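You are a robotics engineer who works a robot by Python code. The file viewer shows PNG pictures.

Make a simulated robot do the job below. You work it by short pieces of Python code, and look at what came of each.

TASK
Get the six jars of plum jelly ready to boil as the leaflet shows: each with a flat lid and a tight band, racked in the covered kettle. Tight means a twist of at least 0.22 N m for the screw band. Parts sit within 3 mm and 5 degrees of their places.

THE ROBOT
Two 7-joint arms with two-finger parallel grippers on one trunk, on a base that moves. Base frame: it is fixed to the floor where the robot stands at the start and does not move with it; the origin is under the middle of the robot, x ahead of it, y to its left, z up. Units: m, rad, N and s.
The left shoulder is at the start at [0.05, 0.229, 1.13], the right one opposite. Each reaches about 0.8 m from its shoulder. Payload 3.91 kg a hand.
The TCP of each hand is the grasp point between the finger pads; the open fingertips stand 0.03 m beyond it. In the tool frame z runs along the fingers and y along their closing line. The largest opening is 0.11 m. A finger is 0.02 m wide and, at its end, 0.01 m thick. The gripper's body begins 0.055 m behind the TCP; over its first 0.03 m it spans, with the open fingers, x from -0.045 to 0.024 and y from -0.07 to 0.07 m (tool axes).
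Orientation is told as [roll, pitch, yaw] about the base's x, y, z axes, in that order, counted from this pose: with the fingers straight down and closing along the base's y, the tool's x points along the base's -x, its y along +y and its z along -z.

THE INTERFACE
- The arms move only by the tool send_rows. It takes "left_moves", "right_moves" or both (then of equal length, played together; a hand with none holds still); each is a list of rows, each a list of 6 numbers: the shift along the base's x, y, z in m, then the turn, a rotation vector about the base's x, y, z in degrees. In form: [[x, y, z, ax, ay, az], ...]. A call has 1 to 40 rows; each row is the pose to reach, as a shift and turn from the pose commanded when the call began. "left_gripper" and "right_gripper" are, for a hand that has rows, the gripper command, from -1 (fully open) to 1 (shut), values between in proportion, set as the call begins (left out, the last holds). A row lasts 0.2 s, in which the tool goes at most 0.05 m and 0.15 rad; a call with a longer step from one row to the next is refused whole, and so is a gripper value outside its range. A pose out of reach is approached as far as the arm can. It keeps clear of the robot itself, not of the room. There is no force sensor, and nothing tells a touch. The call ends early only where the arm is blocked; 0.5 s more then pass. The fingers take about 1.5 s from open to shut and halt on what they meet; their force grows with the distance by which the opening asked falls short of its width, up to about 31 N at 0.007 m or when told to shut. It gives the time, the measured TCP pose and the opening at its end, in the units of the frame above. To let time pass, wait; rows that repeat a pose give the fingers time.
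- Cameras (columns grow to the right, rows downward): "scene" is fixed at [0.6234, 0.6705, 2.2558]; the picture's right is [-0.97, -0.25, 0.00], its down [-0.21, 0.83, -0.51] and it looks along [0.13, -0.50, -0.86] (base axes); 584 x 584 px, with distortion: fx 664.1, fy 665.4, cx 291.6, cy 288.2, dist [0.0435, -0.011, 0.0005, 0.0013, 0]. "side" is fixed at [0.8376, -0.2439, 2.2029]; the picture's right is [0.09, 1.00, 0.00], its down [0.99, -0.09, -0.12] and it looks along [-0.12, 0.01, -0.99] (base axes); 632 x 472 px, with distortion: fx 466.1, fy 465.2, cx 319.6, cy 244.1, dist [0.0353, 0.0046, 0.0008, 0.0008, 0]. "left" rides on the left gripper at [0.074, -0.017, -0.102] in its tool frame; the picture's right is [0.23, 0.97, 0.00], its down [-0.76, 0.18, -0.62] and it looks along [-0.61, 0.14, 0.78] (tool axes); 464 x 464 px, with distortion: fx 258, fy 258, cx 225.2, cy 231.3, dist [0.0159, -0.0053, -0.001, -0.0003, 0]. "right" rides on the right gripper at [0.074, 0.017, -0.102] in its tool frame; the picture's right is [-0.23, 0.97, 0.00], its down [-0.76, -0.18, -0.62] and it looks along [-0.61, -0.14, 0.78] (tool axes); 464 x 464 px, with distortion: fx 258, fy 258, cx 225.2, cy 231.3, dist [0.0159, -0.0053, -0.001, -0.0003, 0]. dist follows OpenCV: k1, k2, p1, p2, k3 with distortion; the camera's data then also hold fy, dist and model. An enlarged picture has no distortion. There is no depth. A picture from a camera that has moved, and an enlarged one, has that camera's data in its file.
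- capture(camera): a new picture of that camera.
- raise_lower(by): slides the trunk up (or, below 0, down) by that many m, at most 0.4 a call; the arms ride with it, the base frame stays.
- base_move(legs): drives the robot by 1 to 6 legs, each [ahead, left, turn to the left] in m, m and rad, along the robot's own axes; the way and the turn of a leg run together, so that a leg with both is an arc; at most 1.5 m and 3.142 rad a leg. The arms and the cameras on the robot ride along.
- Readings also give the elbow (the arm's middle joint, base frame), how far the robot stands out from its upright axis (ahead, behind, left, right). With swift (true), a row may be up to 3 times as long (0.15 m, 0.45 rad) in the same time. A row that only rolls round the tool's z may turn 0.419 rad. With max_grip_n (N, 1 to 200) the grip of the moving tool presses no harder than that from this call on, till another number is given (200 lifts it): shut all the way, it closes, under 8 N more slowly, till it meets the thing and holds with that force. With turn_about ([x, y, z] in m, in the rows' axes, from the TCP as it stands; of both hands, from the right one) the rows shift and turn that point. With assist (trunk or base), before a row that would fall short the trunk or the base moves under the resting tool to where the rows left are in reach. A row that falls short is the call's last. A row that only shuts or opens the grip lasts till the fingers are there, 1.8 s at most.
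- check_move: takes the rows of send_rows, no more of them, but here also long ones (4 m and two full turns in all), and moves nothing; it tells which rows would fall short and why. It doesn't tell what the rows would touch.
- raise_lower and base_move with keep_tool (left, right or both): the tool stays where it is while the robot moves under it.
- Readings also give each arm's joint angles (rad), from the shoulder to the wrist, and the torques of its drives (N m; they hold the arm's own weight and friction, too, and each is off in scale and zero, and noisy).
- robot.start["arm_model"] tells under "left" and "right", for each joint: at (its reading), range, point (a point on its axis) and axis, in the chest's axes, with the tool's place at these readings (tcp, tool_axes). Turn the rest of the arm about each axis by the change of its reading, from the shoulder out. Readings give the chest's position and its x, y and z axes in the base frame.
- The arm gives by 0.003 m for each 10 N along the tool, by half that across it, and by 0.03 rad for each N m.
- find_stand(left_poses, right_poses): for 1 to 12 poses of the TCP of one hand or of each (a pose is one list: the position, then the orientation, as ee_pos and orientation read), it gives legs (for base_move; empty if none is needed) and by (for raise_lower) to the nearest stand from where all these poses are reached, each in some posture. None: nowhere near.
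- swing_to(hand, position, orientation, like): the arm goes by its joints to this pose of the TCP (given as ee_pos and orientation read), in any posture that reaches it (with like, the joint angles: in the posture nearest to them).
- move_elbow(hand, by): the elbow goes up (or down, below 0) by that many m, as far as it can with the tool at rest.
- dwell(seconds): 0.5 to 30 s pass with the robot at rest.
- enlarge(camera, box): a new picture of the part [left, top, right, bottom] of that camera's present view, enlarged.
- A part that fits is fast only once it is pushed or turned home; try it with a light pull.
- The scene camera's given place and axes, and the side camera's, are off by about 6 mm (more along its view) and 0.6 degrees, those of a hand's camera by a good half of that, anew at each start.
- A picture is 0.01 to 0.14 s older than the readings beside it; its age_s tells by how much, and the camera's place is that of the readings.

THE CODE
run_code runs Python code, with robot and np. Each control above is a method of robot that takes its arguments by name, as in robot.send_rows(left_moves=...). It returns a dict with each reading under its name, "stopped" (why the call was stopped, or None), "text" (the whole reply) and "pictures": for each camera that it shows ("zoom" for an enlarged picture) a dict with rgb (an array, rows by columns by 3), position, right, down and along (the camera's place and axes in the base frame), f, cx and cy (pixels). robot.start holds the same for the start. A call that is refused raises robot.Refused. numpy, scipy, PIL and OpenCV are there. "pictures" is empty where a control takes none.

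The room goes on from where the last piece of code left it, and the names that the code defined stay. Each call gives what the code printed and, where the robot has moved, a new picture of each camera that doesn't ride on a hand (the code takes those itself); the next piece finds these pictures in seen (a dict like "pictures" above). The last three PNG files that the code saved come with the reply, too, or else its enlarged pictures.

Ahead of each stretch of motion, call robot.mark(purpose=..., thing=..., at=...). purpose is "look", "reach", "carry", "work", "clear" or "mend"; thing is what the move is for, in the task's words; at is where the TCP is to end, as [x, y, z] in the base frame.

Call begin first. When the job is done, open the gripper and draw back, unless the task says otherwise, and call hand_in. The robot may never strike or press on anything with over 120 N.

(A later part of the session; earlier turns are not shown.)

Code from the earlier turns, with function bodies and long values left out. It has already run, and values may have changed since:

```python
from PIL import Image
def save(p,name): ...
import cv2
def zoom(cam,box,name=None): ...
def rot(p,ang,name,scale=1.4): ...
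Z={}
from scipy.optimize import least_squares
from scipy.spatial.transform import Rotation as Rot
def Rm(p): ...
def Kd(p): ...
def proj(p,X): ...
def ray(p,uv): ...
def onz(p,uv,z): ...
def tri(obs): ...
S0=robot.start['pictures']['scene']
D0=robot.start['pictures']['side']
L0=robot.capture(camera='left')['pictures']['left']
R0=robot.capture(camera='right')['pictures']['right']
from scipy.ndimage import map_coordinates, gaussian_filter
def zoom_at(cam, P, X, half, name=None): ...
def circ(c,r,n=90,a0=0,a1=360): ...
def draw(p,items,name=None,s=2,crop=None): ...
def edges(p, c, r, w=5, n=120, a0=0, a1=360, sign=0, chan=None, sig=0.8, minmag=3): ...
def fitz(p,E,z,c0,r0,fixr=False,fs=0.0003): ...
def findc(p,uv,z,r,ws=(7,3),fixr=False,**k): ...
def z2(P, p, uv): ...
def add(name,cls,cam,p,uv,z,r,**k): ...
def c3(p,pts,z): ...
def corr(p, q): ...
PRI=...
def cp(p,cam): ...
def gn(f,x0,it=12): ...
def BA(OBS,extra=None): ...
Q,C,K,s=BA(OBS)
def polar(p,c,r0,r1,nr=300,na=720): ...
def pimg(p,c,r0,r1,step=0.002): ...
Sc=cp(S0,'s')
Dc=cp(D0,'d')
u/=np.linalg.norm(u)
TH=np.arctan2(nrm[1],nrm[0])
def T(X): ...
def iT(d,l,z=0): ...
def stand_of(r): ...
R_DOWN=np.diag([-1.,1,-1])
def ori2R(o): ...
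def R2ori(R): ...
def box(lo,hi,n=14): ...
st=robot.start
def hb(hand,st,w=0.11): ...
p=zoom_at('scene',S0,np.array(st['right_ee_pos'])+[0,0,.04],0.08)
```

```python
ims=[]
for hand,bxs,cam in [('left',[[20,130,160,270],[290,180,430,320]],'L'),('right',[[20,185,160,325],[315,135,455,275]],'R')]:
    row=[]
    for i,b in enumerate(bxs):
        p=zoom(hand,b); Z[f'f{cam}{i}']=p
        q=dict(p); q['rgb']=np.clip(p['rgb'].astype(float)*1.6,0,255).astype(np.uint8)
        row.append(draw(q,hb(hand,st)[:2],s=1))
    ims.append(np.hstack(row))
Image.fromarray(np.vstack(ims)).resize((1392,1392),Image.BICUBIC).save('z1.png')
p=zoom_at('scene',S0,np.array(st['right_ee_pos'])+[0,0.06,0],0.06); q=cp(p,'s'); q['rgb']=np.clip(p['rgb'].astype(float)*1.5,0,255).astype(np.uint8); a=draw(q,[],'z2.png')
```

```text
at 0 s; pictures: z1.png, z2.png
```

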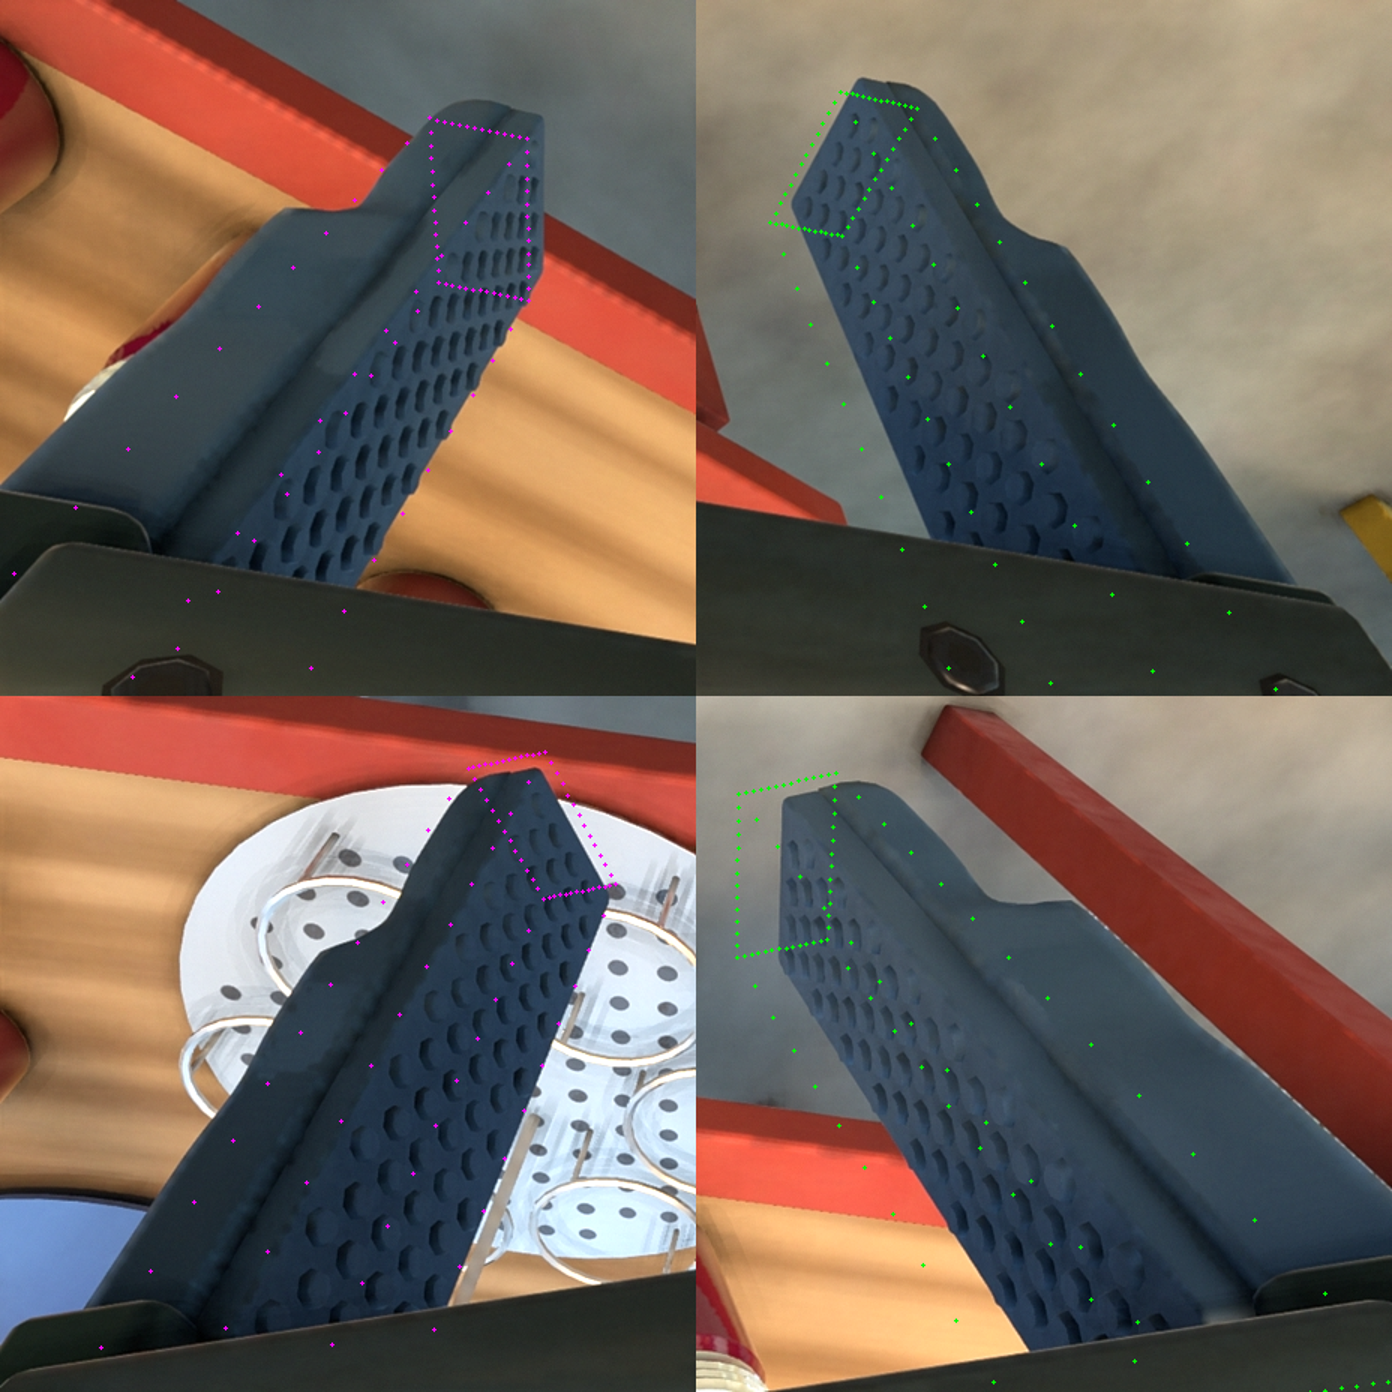

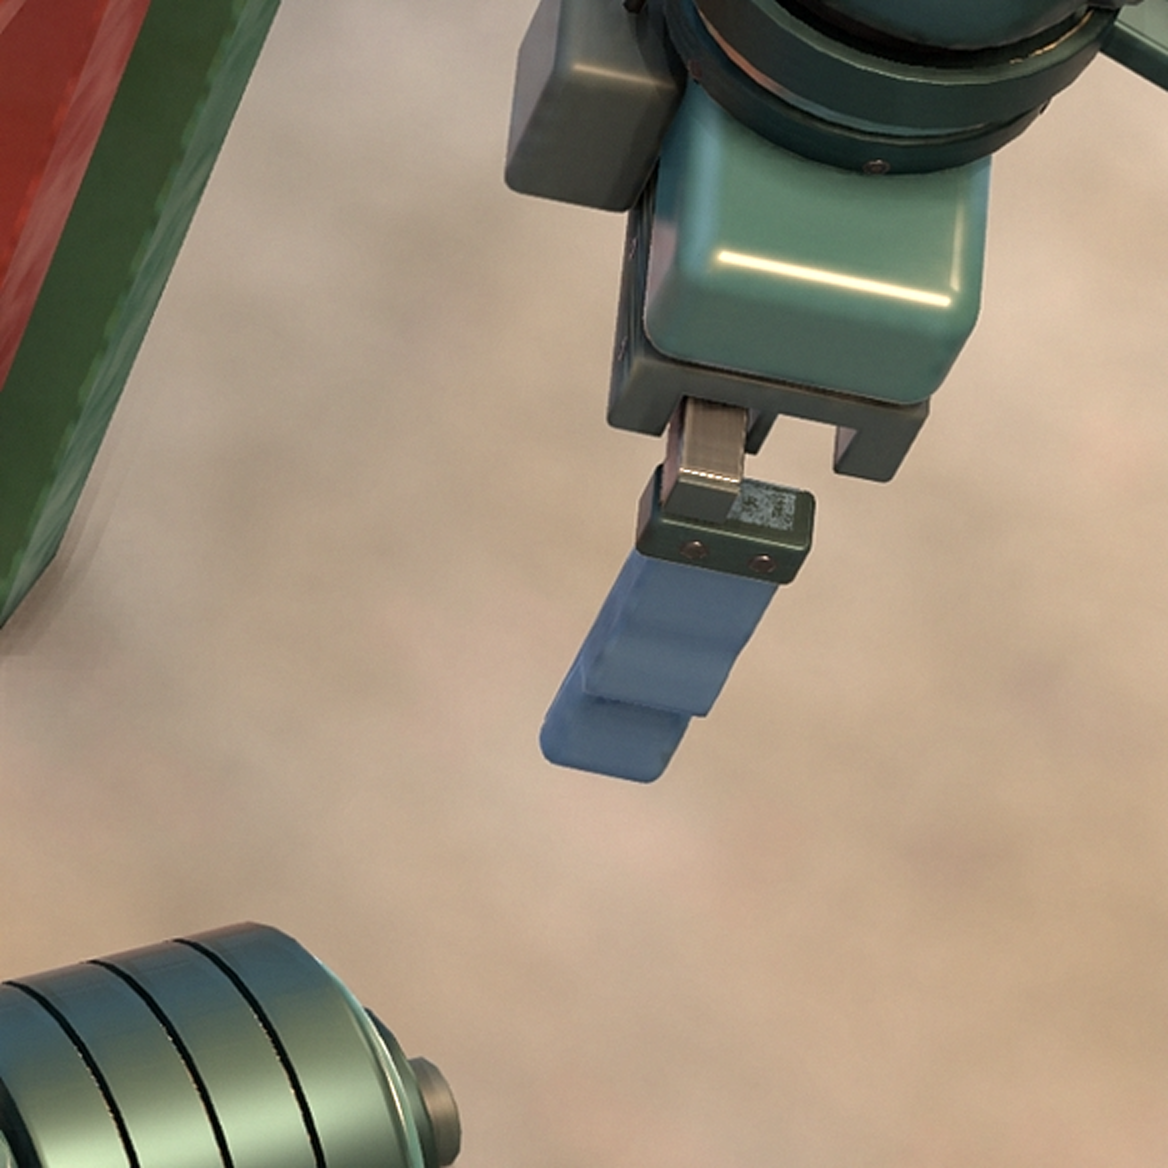

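```python
AM=robot.start['arm_model']
def fk(hand,q):
    m=AM[hand]; R=np.eye(3); t=np.zeros(3); pts=[]
    for i in range(7):
        a=np.array(m['axis'][i]); a=a/np.linalg.norm(a); p0=np.array(m['point'][i])
        pts.append(R@p0+t)
        Ri=cv2.Rodrigues(a*(q[i]-m['at'][i]))[0]; t=R@(p0-Ri@p0)+t; R=R@Ri
    return R@np.array(m['tcp'])+t,R@np.array(m['tool_axes']).T,np.array(pts)
def ik(hand,P,Rt,q0,w=0.003):
    rg=np.array(AM[hand]['range']); q0=np.clip(q0,rg[:,0]+.04,rg[:,1]-.04)
    def f(q):
        p,R,_=fk(hand,q); return np.r_[p-P,0.3*cv2.Rodrigues(R@Rt.T)[0].ravel(),w*(q-q0)]
    s=least_squares(f,q0,bounds=(rg[:,0]+.03,rg[:,1]-.03)); return s.x,np.linalg.norm(s.fun[:6])
def tool_in_chest(stand,d,l,z,psi):
    sd,sl,h,zc=stand; h=np.radians(h); v=np.array([d-sd,l-sl]); c,s_=np.cos(h),np.sin(h)
    return np.array([c*v[0]+s_*v[1],-s_*v[0]+c*v[1],z-zc]),ori2R([0,0,np.radians(psi)-h])
TC={n:T(C[n]) for n in C}
SL={a:TC['kettle']+0.0855*np.array([np.cos(np.radians(a)),np.sin(np.radians(a))]) for a in (30,90,150,210,270,330)}
def test(hand,stand,items):
    for n,dl,z in items:
        q,e=ik(hand,*tool_in_chest(stand,*dl,z,0),np.array(AM[hand]['at'])); pts=fk(hand,q)[2]
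        print(f'  {n:8s} z{z:.2f} err {e:.4f} reach {np.linalg.norm(pts[5]-pts[1]):.3f}',np.round(q,2),'elbow z',round(pts[3][2]+stand[3],2))
print('max reach',max(np.linalg.norm(np.diff(fk('left',np.r_[2,.4,-1.7,e,0,0,0])[2][[1,5]],axis=0)) for e in np.linspace(.035,.5,10)))
stR=(-0.175,0.60,18,1.18); stL=(-0.175,0.60,-20,1.18)
print('right');test('right',stR,[('rack',TC['rack'],0.95),('rack',TC['rack'],1.145),('kettle',TC['kettle'],1.145),('kettle',TC['kettle'],.955),('jar5',TC['jar5'],.915),('band5',TC['band5'],.836),('cover',TC['cover'],.86)]+[(f's{a}',SL[a],z) for a in (330,270,210) for z in (1.10,.92)])
print('left');test('left',stL,[(f's{a}',SL[a],z) for a in (330,30,90,210,270) for z in (1.10,.92)]+[(n,TC[n],.85) for n in ('lid0','lid1','lid4','lid5','band0','band1','band3')]+[(n,TC[n],.915) for n in ('jar0','jar2','jar3','jar4')])
```

```text
max reach 0.6112893055416943
right
  rack     z0.95 err 0.0251 reach 0.235 [ 1.41  1.61 -1.61  2.48 -1.69  1.45 -1.95] elbow z 1.18
  rack     z1.15 err 0.0004 reach 0.254 [ 2.19  1.5  -1.49  2.42 -0.98  1.98 -1.78] elbow z 1.21
  kettle   z1.15 err 0.0001 reach 0.538 [ 1.77  0.42 -1.39  1.12 -1.51  1.88 -2.1 ] elbow z 1.24
  kettle   z0.95 err 0.0001 reach 0.516 [ 1.46  0.49 -1.5   1.26 -1.67  1.56 -2.06] elbow z 1.15
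  jar5     z0.92 err 0.0001 reach 0.352 [ 1.49  2.15 -1.79  2.05 -1.66  1.3  -2.92] elbow z 1.19
  band5    z0.84 err 0.0001 reach 0.320 [ 1.3   2.29 -2.09  2.17 -1.86  0.88 -2.89] elbow z 1.22
  cover    z0.86 err 0.0047 reach 0.533 [ 1.15  1.3  -1.45  1.15 -1.56  1.26 -2.97] elbow z 1.14
  s330     z1.10 err 0.0002 reach 0.578 [ 1.72  0.38 -1.47  0.79 -1.58  1.78 -2.41] elbow z 1.23
  s330     z0.92 err 0.0002 reach 0.572 [ 1.43  0.41 -1.52  0.85 -1.66  1.48 -2.39] elbow z 1.14
  s270     z1.10 err 0.0001 reach 0.497 [ 1.67  0.7  -1.38  1.38 -1.54  1.84 -2.13] elbow z 1.21
  s270     z0.92 err 0.0000 reach 0.489 [ 1.38  0.72 -1.49  1.42 -1.71  1.5  -2.13] elbow z 1.13
  s210     z1.10 err 0.0000 reach 0.444 [ 1.66  0.68 -1.35  1.65 -1.48  1.84 -1.84] elbow z 1.21
  s210     z0.92 err 0.0000 reach 0.435 [ 1.35  0.71 -1.5   1.69 -1.74  1.52 -1.85] elbow z 1.13
left
  s330     z1.10 err 0.0001 reach 0.586 [ 1.84  0.29 -1.82  0.71 -1.27  1.66 -2.4 ] elbow z 1.26
  s330     z0.92 err 0.0001 reach 0.580 [ 1.56  0.32 -1.88  0.77 -1.35  1.35 -2.36] elbow z 1.17
  s30      z1.10 err 0.0001 reach 0.560 [ 1.89  0.55 -1.84  0.96 -1.3   1.65 -2.41] elbow z 1.26
  s30      z0.92 err 0.0000 reach 0.553 [ 1.6   0.57 -1.91  1.01 -1.37  1.32 -2.38] elbow z 1.18
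  s90      z1.10 err 0.0000 reach 0.480 [ 1.98  0.85 -1.83  1.47 -1.31  1.65 -2.2 ] elbow z 1.26
  s90      z0.92 err 0.0000 reach 0.472 [ 1.68  0.85 -1.96  1.51 -1.47  1.27 -2.17] elbow z 1.2
  s210     z1.10 err 0.0000 reach 0.456 [ 1.98  0.59 -1.8   1.59 -1.24  1.57 -1.84] elbow z 1.28
  s210     z0.92 err 0.0000 reach 0.449 [ 1.67  0.58 -1.94  1.62 -1.5   1.26 -1.78] elbow z 1.2
  s270     z1.10 err 0.0000 reach 0.540 [ 1.9   0.36 -1.8   1.11 -1.25  1.61 -2.07] elbow z 1.27
  s270     z0.92 err 0.0000 reach 0.533 [ 1.62  0.36 -1.91  1.15 -1.4   1.3  -2.03] elbow z 1.19
  lid0     z0.85 err 0.0001 reach 0.328 [ 1.48  2.15 -2.04  2.14 -1.85  1.08 -2.74] elbow z 1.19
  lid1     z0.85 err 0.0001 reach 0.285 [ 1.33  2.38 -2.1   2.3  -1.94  0.95 -2.8 ] elbow z 1.22
  lid4     z0.85 err 0.0579 reach 0.414 [ 0.86  2.06 -1.8   1.78 -1.57  0.66 -2.97] elbow z 1.26
  lid5     z0.85 err 0.0579 reach 0.386 [ 0.54  2.14 -1.87  1.9  -1.57  0.29 -2.97] elbow z 1.31
  band0    z0.85 err 0.0812 reach 0.486 [ 1.08  1.79 -1.72  1.44 -1.57  0.93 -2.97] elbow z 1.2
  band1    z0.85 err 0.0302 reach 0.482 [ 1.51  1.7  -1.98  1.45 -1.57  1.1  -2.97] elbow z 1.17
  band3    z0.85 err 0.0001 reach 0.408 [ 1.64  1.5  -2.1   1.81 -1.68  1.12 -2.46] elbow z 1.17
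  jar0     z0.92 err 0.0001 reach 0.257 [ 1.71  1.59 -2.03  2.41 -1.82  1.36 -1.95] elbow z 1.17
  jar2     z0.92 err 0.0716 reach 0.235 [ 1.67  0.95 -2.16  2.48 -1.83  1.24 -1.25] elbow z 1.19
  jar3     z0.92 err 0.0079 reach 0.235 [ 1.5   0.49 -1.88  2.48 -1.86  1.42 -0.77] elbow z 1.16
  jar4     z0.92 err 0.0001 reach 0.304 [ 1.62  0.6  -1.9   2.23 -1.73  1.31 -1.15] elbow z 1.19
at 0 s; pictures: none, as the robot has not moved
```

```python
# rectify the leaflet
Pa=tri([(Sc,(161,203)),(Dc,(362,433))])[0]; Pb=tri([(Sc,(223,297)),(Dc,(369,359))])[0]
up=(Pa-Pb)/np.linalg.norm(Pa-Pb)
p=cp(zoom('scene',[70,255,167,352]),'s')
a,b=np.meshgrid(np.linspace(0.36,0.21,900),np.linspace(0.26,0.11,900))
X=Pb+a[...,None]*u+b[...,None]*up; U=proj(p,X.reshape(-1,3)).astype(np.float32).reshape(900,900,2)
Image.fromarray(cv2.remap(p['rgb'],U[...,0],U[...,1],cv2.INTER_CUBIC)).save('z1.png')
def hyp(hand,stand,wps):
    # waypoints (d,l,z,psi) for a supposed stand, as rows from the start pose
    P0=np.array(st[hand+'_ee_pos']); rows=[]; 
    for d,l,z,psi in wps:
        P,_=tool_in_chest(stand,d,l,z,psi); P=P+[0,0,1.13]; rows.append([*(P-P0),0,0,psi-stand[2]])
    r=robot.check_move(**{hand+'_moves':[list(map(float,x)) for x in rows]}); return r['text']
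stR=(-0.165,0.62,17,1.19)
for hand,j,sl,psi in [('right','jar3',330,17),('right','jar3',330,-60),('right','jar3',330,-100),('left','jar3',150,0),('left','jar3',150,90),('right','jar2',30,17),('right','jar4',270,17)]:
    print(hand,j,psi,hyp(hand,stR,[(0.2,0.6,1.1,psi),(*TC[j],0.97,psi),(*TC[j],0.915,psi),(0.2,0.6,1.1,psi),(*SL[sl],1.1,psi),(*SL[sl],0.92,psi)]),'\n')
```

```text
right jar3 17 right hand would fall short: row 2, 3 (row 2: the arm would meet the robot's body; short by 0.046 m and 0.0 rad; another posture of the arm reaches the last pose; with assist the robot looks for a place from which the rows are in reach) 

right jar3 -60 every row is in reach 

right jar3 -100 every row is in reach 

left jar3 0 left hand would fall short: row 1, 2, 3, 4, 5, 6 (row 1: the arm would meet the other arm; short by 0.024 m and 0.035 rad; another posture of the arm reaches the last pose; with assist the robot looks for a place from which the rows are in reach) 

left jar3 90 left hand would fall short: row 1, 2, 4, 5, 6 (row 1: the arm would meet the other arm; short by 0.028 m and 0.122 rad; another posture of the arm reaches the last pose; with assist the robot looks for a place from which the rows are in reach) 

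right jar2 17 every row is in reach 

right jar4 17 every row is in reach
at 0 s; pictures: scene, side, z1.png
```

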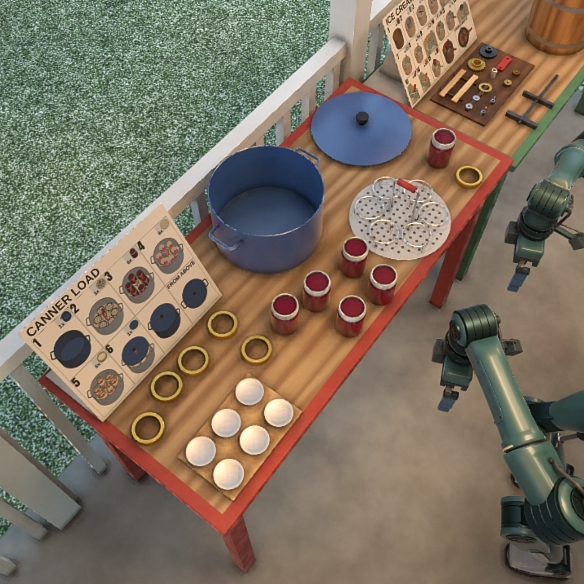

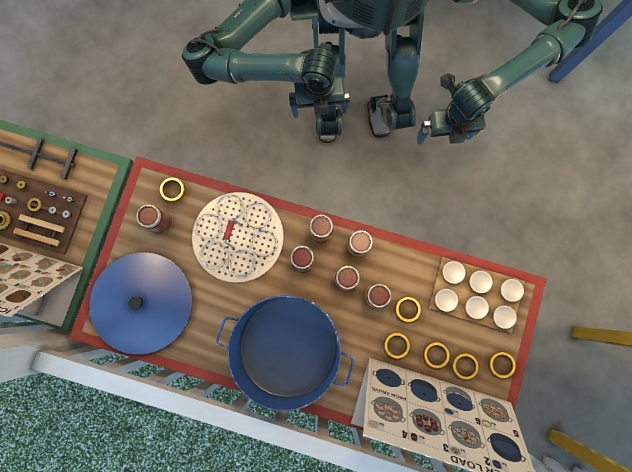

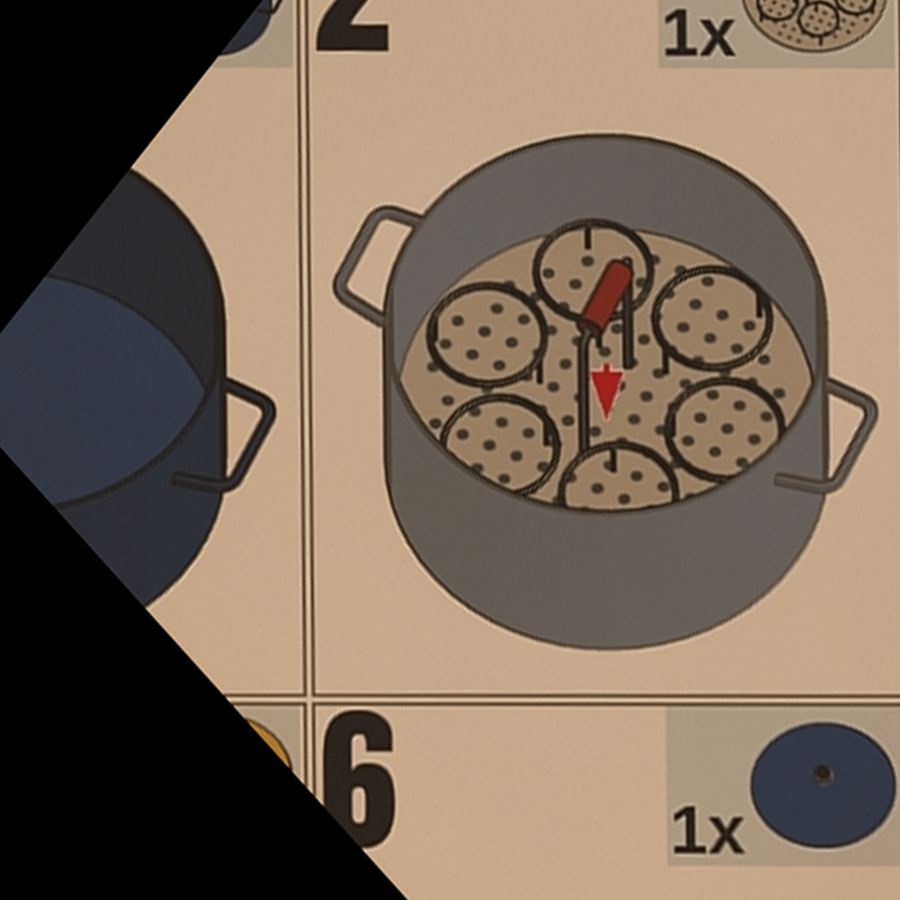

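```python
LOG=[]
def show(r,keys=('t','stopped','left_ee_pos','left_orientation','left_width','right_ee_pos','right_orientation','right_width','chest position','robot x, y, heading')):
    print({k:r[k] for k in keys if k in r})
def chest_pose(r):
    ax=np.array(r['chest axes']); return np.array(r['chest position']),np.arctan2(ax[0][1],ax[0][0])
def leg_to(r,d,l,hrel):
    P,h=chest_pose(r); v=iT(d,l)[:2]-P[:2]; c,s_=np.cos(h),np.sin(h); v=np.array([c*v[0]+s_*v[1],-s_*v[0]+c*v[1]])
    t=TH+np.radians(hrel)-h
    A=np.array([[np.sin(t)/t,-(1-np.cos(t))/t],[(1-np.cos(t))/t,np.sin(t)/t]]) if abs(t)>1e-5 else np.eye(2)
    return [*map(float,np.linalg.solve(A,v)),float(t)]
robot.mark(purpose='reach',thing='rack',at=[float(C['rack'][0]),float(C['rack'][1]),0.95])
r=robot.raise_lower(by=0.06); show(r)
leg=leg_to(r,-0.27,0.59,17); print(leg)
r=robot.base_move(legs=[leg]); print(r['text']); last=r
P,h=chest_pose(r); print(T(P),np.degrees(h-TH))
```

```text
{'t': 1.3, 'stopped': None, 'left_ee_pos': [0.47, 0.1021, 1.1657], 'left_orientation': [-0.001, -0.001, 0.001], 'left_width': 0.1102, 'right_ee_pos': [0.3671, -0.1968, 1.1593], 'right_orientation': [-0.001, 0.001, 0.0], 'right_width': 0.1099, 'chest position': [0.0003, -0.0, 1.1905], 'robot x, y, heading': [-0.0023, 0.0025, 0.001]}
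[0.32447055817456794, -0.09584572274501536, -0.09994315296749107]
t: 3.8
left_ee_pos: [0.8003, -0.0642, 1.1672]
left_orientation: [-0.001, 0.0, -0.108]
left_width: 0.1102
left_joint angles: [2.039, 0.468, -1.698, 1.524, -1.161, 1.677, -2.089]
left_joint torques: [14.43, 0.82, 5.88, -1.85, 0.1, -0.01, 0.05]
left_elbow: [0.6622, 0.2014, 1.315]
right_ee_pos: [0.6655, -0.3511, 1.159]
right_orientation: [0.0, 0.0, -0.109]
right_width: 0.1099
right_joint angles: [1.733, 0.866, -1.208, 2.03, -1.241, 1.951, -1.895]
right_joint torques: [10.6, -0.79, 3.75, -1.09, 0.09, 0.04, -0.01]
right_elbow: [0.5352, -0.5931, 1.2315]
trunk travel left (down, up): [-0.41, 0.093]
robot x, y, heading: [0.3182, -0.1171, -0.11]
stands out: [0.517, 0.295, 0.416, 0.52]
chest position: [0.3239, -0.1137, 1.1905]
chest axes: [[0.9942, -0.1075, -0.0005], [0.1075, 0.9942, 0.0001], [0.0004, -0.0001, 1.0]]
[-0.2652  0.59  ] 16.555068060994188
at 4 s; pictures: scene, side
```

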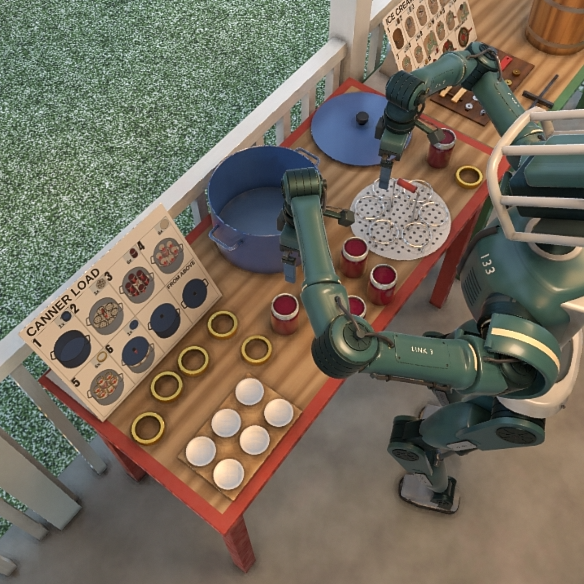

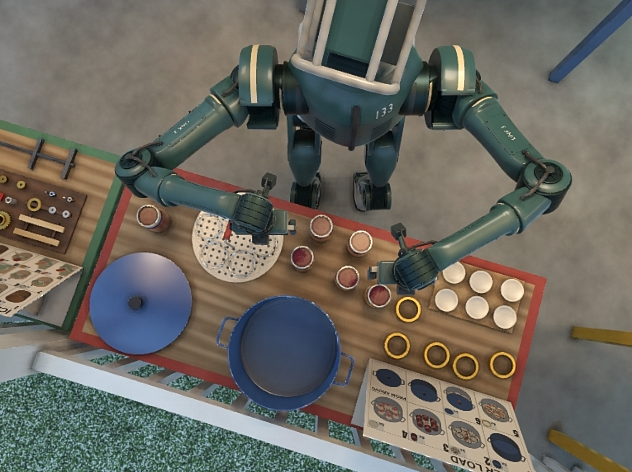

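```python
L1=robot.capture(camera='left')['pictures']['left'];R1=robot.capture(camera='right')['pictures']['right']
for a,b in [(L0,R0),(L1,R1)]:
    print(Rm(a)@(b['position']-a['position']),Rot.from_matrix(Rm(a)@Rm(b).T).as_rotvec(),a['position'],b['position'])
Image.fromarray(np.hstack([L1['rgb'],R1['rgb']])).resize((1392,696),Image.BICUBIC).save('z1.png')
Z['s_body']=zoom('scene',[370,230,584,520],'z2.png')
Z['d_body']=zoom('side',[250,60,450,230],'z3.png')
```

```text
[-0.2333 -0.1296 -0.0952] [ 0.0025 -0.287   0.3582] [0.3956 0.0845 1.2083] [ 0.2922 -0.1792  1.2015]
[-0.2329 -0.1287 -0.0958] [-0.0004 -0.2838  0.3622] [ 0.7241 -0.0728  1.2667] [ 0.5936 -0.3237  1.2616]
at 4 s; pictures: z1.png, z2.png, z3.png
```

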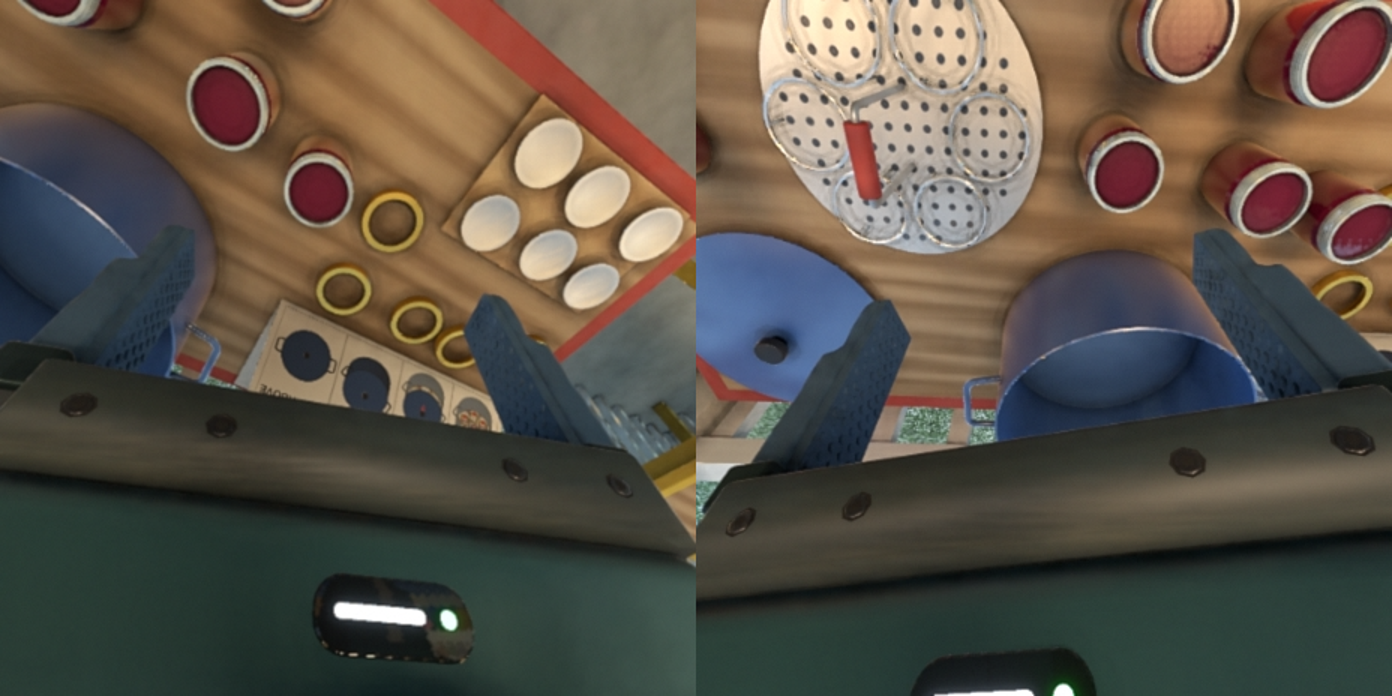

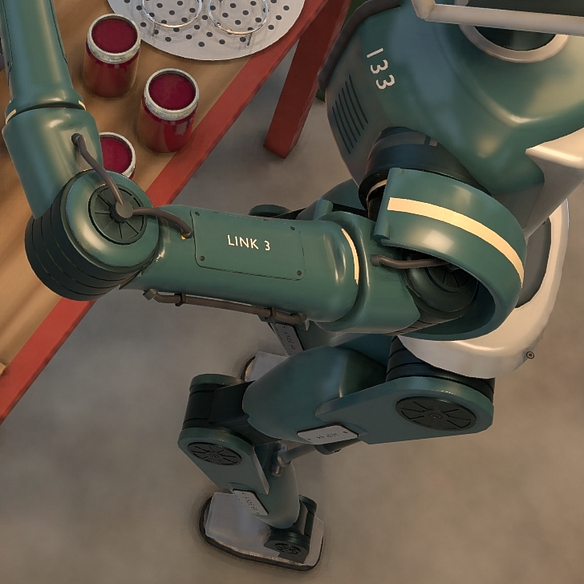

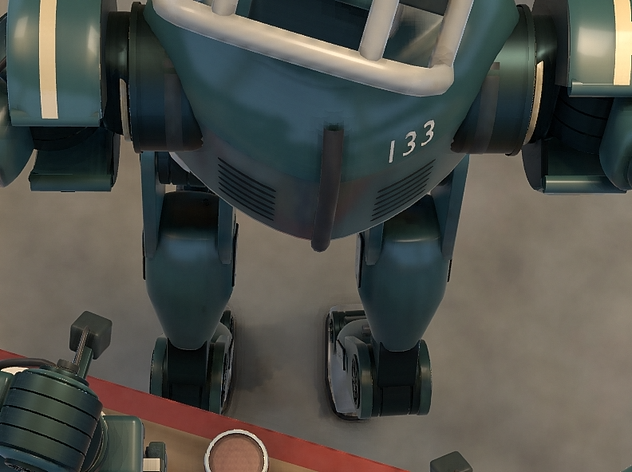

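```python
Pc,hc=chest_pose(last); ex=np.array([np.cos(hc),np.sin(hc),0]); ey=np.array([-np.sin(hc),np.cos(hc),0])
def on_y(p,uv,y):
    v=ray(p,uv)[0]; t=(y-(p['position']-Pc)@ey)/(v@ey); X=p['position']+t*v; return round((X-Pc)@ex,3),round(X[2],3)
p=cp(Z['s_body'],'s')
print('knee',on_y(p,(215,452),.19),'hip',on_y(p,(437,412),.2))
print('thigh plate',[on_y(p,uv,.195) for uv in [(315,410),(360,385),(410,375),(300,440)]])
print('thigh',[on_y(p,uv,.12) for uv in [(245,392),(280,365),(330,345)]])
print('chest',[on_y(p,uv,0) for uv in [(325,90),(335,40),(365,5)]])
print('chest tri',tri([(p,(325,88)),(cp(Z['d_body'],'d'),(320,246))]))
def autoobs(cam,P,name,cls,half,**k):
    hand={'L':'left','R':'right','s':'scene','d':'side'}[cam]
    c=np.array([*C[name],K[cls][0]]); uv=proj(cp(P,cam),c)[0]; H,W=P['rgb'].shape[:2]
    if not(8<uv[0]<W-8 and 8<uv[1]<H-8): print(name,'outside'); return
    U=proj(cp(P,cam),circ(c,half)); lo=U.min(0); hi=U.max(0); m=(lo+hi)/2; hh=max((hi-lo).max()/2,W/12); hx,hy=hh*max(1,W/H),hh
    l=min(max(m[0]-hx,0),W-2*hx); t=min(max(m[1]-hy,0),H-2*hy)
    p=zoom(hand,[int(l),int(t),int(l+2*hx),int(t+2*hy)])
    k.setdefault('ws',(14,6,3))
    c2,r2,E,q=findc(cp(p,cam),c,c[2],K[cls][1],**k); print(name,cam,'d',(c2-c)[:2]*1000,'r',round(r2,4),len(E),np.round(q,4))
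    return (name,cls,cam,p,E,c2,r2)
OPT={'jar_in':dict(sign=1,chan=[0,1,1]),'band_in':dict(sign=1,chan=[1,1,0]),'lid':dict(sign=-1,chan=[0,0,1])}
new=[]
for n in ['jar0','jar1']: new.append(autoobs('L',L1,n,'jar_in',0.045,**OPT['jar_in']))
for n in ['band2','band3','band4']: new.append(autoobs('L',L1,n,'band_in',0.045,**OPT['band_in']))
for i in range(6): new.append(autoobs('L',L1,f'lid{i}','lid',0.045,**OPT['lid']))
for n in ['jar0','jar1','jar2','jar3','jar4']: new.append(autoobs('R',R1,n,'jar_in',0.045,**OPT['jar_in']))
new=[o for o in new if o]
def sheet(obs,name,cols=5,sz=300):
    ims=[]
    for o in obs:
        im=o[3]['rgb'].copy()
        for e in o[4]: cv2.circle(im,(int(round(e[0])),int(round(e[1]))),1,(0,255,0),-1)
        ims.append(cv2.resize(im,(sz,sz),interpolation=cv2.INTER_AREA))
    while len(ims)%cols: ims.append(np.zeros_like(ims[0]))
    Image.fromarray(np.vstack([np.hstack(ims[i:i+cols]) for i in range(0,len(ims),cols)])).save(name)
sheet(new,'z1.png')
```

```text
knee (np.float64(0.128), np.float64(0.486)) hip (np.float64(-0.063), np.float64(0.868))
thigh plate [(np.float64(0.046), np.float64(0.751)), (np.float64(0.019), np.float64(0.859)), (np.float64(-0.018), np.float64(0.924)), (np.float64(0.042), np.float64(0.645))]
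thigh [(np.float64(0.115), np.float64(0.548)), (np.float64(0.091), np.float64(0.669)), (np.float64(0.05), np.float64(0.771))]
chest [(np.float64(0.152), np.float64(1.092)), (np.float64(0.161), np.float64(1.178)), (np.float64(0.147), np.float64(1.242))]
chest tri (array([ 0.4771, -0.1284,  1.0974]), array([0.001, 0.001]))
jar0 L d [1.6839 0.3574] r 0.0279 120 [1. 0.]
jar1 L d [2.1667 0.9765] r 0.0279 120 [1. 0.]
band2 L d [ 0.7984 -0.263 ] r 0.0285 120 [1.     0.0001]
band3 L d [0.9063 0.2248] r 0.0285 120 [1.     0.0001]
band4 L d [ 1.4564 -0.1639] r 0.0285 120 [1.     0.0001]
lid0 L d [ 1.5679 -0.9453] r 0.0326 120 [1.     0.0001]
lid1 L d [ 1.9401 -1.3425] r 0.0326 120 [1.     0.0001]
lid2 L d [ 1.357  -1.3622] r 0.0326 119 [1.     0.0001]
lid3 L d [ 1.7233 -1.5413] r 0.0326 112 [1.     0.0001]
lid4 L d [ 1.1777 -1.6124] r 0.0326 108 [1.     0.0001]
lid5 L d [ 1.5308 -1.8159] r 0.0326 120 [1.     0.0001]
jar0 R d [2.4244 4.1074] r 0.0285 96 [1.     0.0001]
jar1 R d [2.1849 2.938 ] r 0.0285 120 [1.     0.0001]
jar2 R d [0.962  3.1318] r 0.0285 110 [1.     0.0001]
jar3 R d [0.7707 1.5733] r 0.0285 81 [1. 0.]
jar4 R d [2.017  1.2022] r 0.0285 120 [1. 0.]
at 4 s; pictures: z1.png
```

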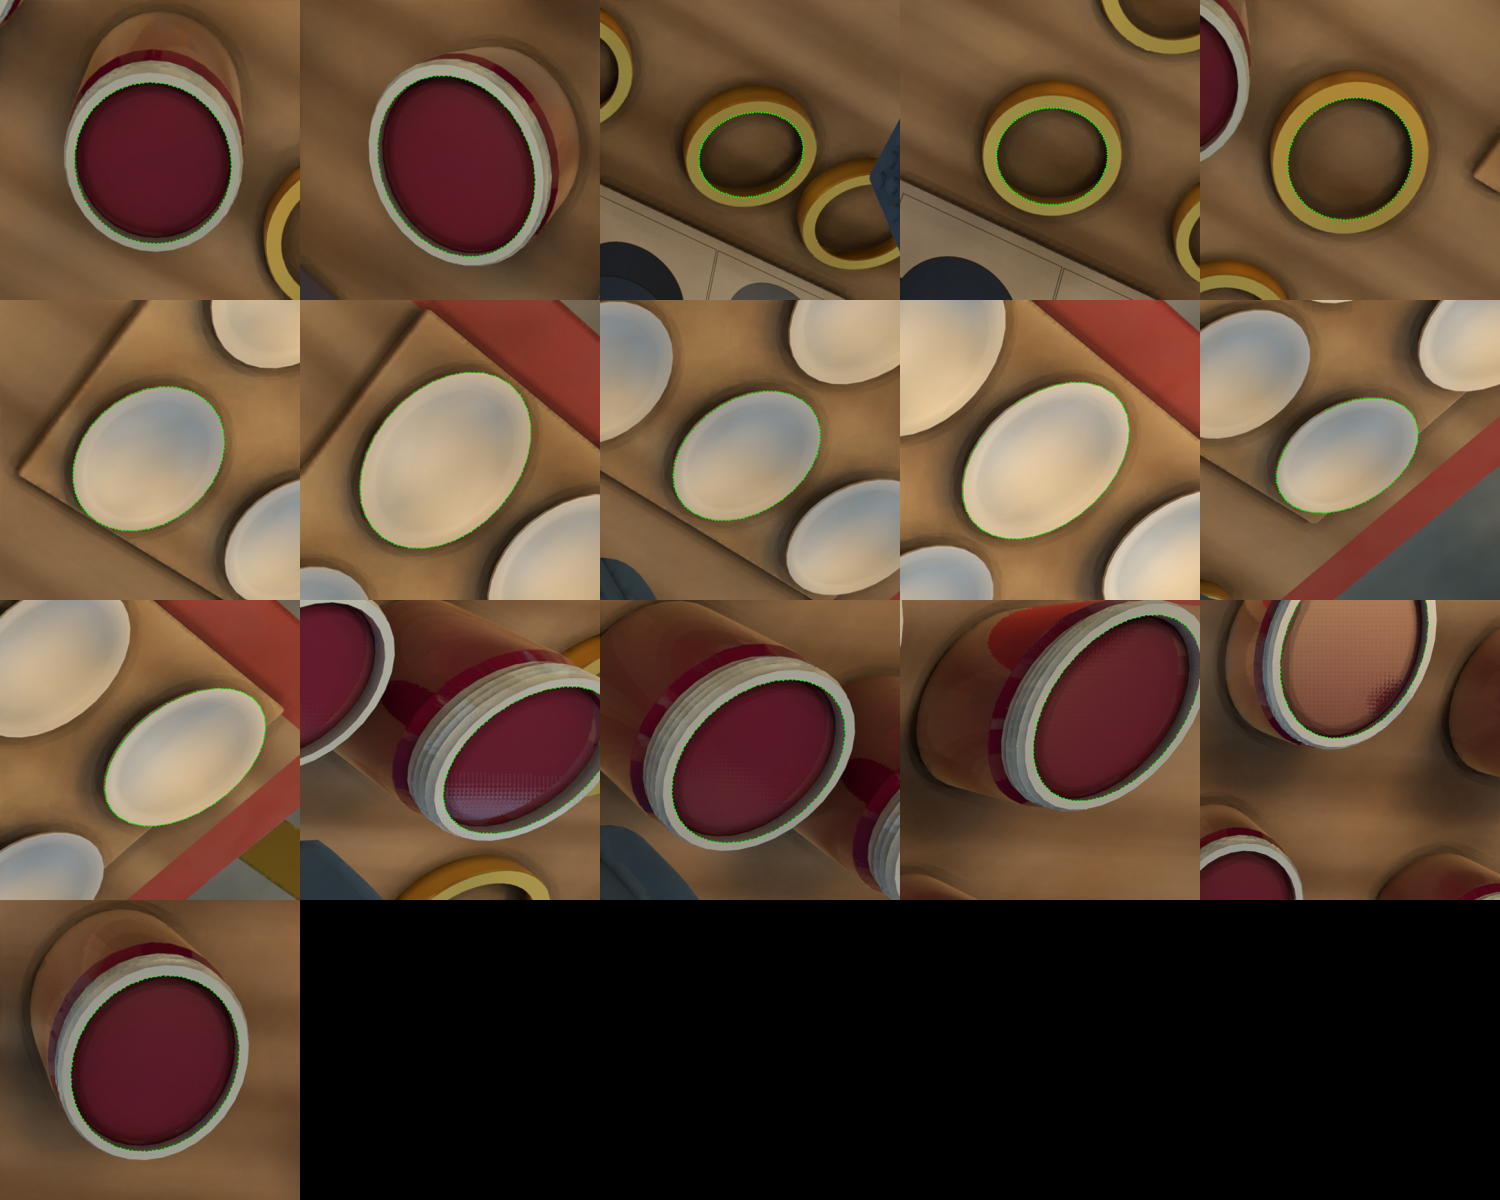

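```python
# nominal mounts (tool frame), refined from readings
def tool_of(r,hand): return np.array(r[hand+'_ee_pos'],float),ori2R(r[hand+'_orientation'])
MOUNT_S=[]
def note_mount(hand,r,p):
    P,R=tool_of(r,hand); t=R.T@(p['position']-P); M=Rm(p)@R
    if hand=='right': F=np.diag([1,-1,1.]); t=F@t; M=np.diag([-1,1,1.])@M@F
    MOUNT_S.append((t,M))
for hand,r_,p in [('left',st,L0),('right',st,R0),('left',last,L1),('right',last,R1)]: note_mount(hand,r_,p)
for t,M in MOUNT_S: print(t,np.degrees(np.arctan2(M[0,0],M[0,1])),np.degrees(np.arccos(M[2,2])),M[0,2])
def nominal(hand):
    az=np.mean([np.arctan2(M[0,0],M[0,1]) for t,M in MOUNT_S]); el=np.mean([np.arccos(M[2,2]) for t,M in MOUNT_S]); t=np.mean([t for t,M in MOUNT_S],0)
    rt=np.array([np.sin(az),np.cos(az),0]); al=np.array([-np.sin(el)*np.cos(az),np.sin(el)*np.sin(az),np.cos(el)]); M=np.array([rt,np.cross(al,rt),al])
    if hand=='right': F=np.diag([1,-1,1.]); t=F@t; M=np.diag([-1,1,1.])@M@F
    return t,M
NOM={h:nominal(h) for h in ('left','right')}; print(NOM)
def place(p,hand,P,R):
    o=dict(p); t,M=NOM[hand]; o['position']=P+R@t; o['right'],o['down'],o['along']=M@R.T; return o
def tool_from_cam(p,hand):
    t,M=NOM[hand]; R=Rm(p).T@M; return p['position']-R@t,R
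def fuse(hand,r,p):
    P1,R1_=tool_of(r,hand); P2,R2=tool_from_cam(p,hand)
    dr=Rot.from_matrix(R2@R1_.T).as_rotvec(); R=Rot.from_rotvec(dr*0.2).as_matrix()@R1_
    P2=p['position']-R@NOM[hand][0]
    return (P1+P2)/2,R
def ledges(p,A,B,w=6,n=24):
    im=gaussian_filter(p['rgb'].astype(float),(.8,.8,0)); U=proj(p,A+np.linspace(0,1,n)[:,None]*(np.array(B)-A)); t=U[-1]-U[0]; nn=np.array([t[1],-t[0]])/np.linalg.norm(t)
    s_=np.arange(-w,w+.01,.25); out=[]
    for u_ in U:
        Pp=u_+s_[:,None]*nn
        v=np.stack([map_coordinates(im[...,k],[Pp[:,1],Pp[:,0]],order=1) for k in range(3)],1); m=np.linalg.norm(v[4:]-v[:-4],axis=1); i=np.argmax(m)
        j=np.arange(max(i-4,0),min(i+5,len(m))); ww=np.clip(m[j]-0.6*m[i],0,None); out.append(u_+nn*(s_[2:-2][j]@ww/ww.sum()))
    return np.array(out)
I3=np.eye(3); O3=np.zeros(3)
cor_px={'L':[((545,116),(544,272)),((164,77),(95,204))],'R':[((541,72),(609,205)),((88,102),(83,264))]}
FING=[]; ims=[]
for cam,hand in (('L','left'),('R','right')):
    ps=[place(Z[f'f{cam}{i}'],hand,O3,I3) for i in range(2)]
    def f(q): return np.concatenate([(proj(corr(ps[i],q),[[.0097,sg*.055,.03],[-.0097,sg*.055,.03]])-(np.array(cor_px[cam][i])+.5)/1.5+.5).ravel()/1.5 for i,sg in ((0,-1),(1,1))]+[q/np.array(PRI[cam])])
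    s_=least_squares(f,np.zeros(6),x_scale=.001); print(cam,s_.x,s_.fun[:8])
    for i,sg in ((0,-1),(1,1)):
        pc=corr(ps[i],s_.x); im=np.clip(ps[i]['rgb']*1.5,0,255).astype(np.uint8)
        for kind,A,B in [('tip',[.007,sg*.055,.03],[-.007,sg*.055,.03]),('far',[-.0097,sg*.055,.026],[-.0097,sg*.055,-.012]),('end',[.0097,sg*.0562,.03],[.0097,sg*.0578,.03])]:
            E=ledges(pc,np.array(A),np.array(B),n=5 if kind=='end' else 16,w=5); FING.append((cam,kind,sg,ps[i],E))
            for e in E: cv2.circle(im,(int(round(e[0])),int(round(e[1]))),1,(0,255,0),-1)
        ims.append(im)
Image.fromarray(np.vstack([np.hstack(ims[:2]),np.hstack(ims[2:])])).resize((1392,1392),Image.BICUBIC).save('z1.png')
```

```text
[ 0.0754 -0.0169 -0.1013] 13.09372064859188 38.60295340005112 -0.0020005732167819494
[ 0.0737 -0.017  -0.1016] 13.149959362060818 38.53392912230559 0.0009149972790790002
[ 0.0748 -0.0169 -0.0995] 13.250848545329333 38.578165196691 0.0002008665243506024
[ 0.0745 -0.0194 -0.1026] 13.05506738492042 38.565177897941425 0.0027476153573588753
{'left': (array([ 0.0746, -0.0176, -0.1012]), array([[ 0.2273,  0.9738,  0.    ],
       [-0.7614,  0.1777, -0.6235],
       [-0.6072,  0.1417,  0.7818]])), 'right': (array([ 0.0746,  0.0176, -0.1012]), array([[-0.2273,  0.9738,  0.    ],
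       [-0.7614, -0.1777, -0.6235],
       [-0.6072, -0.1417,  0.7818]]))}
L [-0.0011  0.0017  0.0006 -0.0009 -0.0003 -0.0032] [ 0.0515 -0.4631  0.0177  1.0028  0.1178 -0.6094 -0.2585  0.1814]
R [-0.0021 -0.0013  0.0076  0.0005 -0.0003  0.0036] [-0.8631 -0.4341  1.1792 -0.3542 -0.4575 -0.608   0.1948  1.3522]
at 4 s; pictures: z1.png
```

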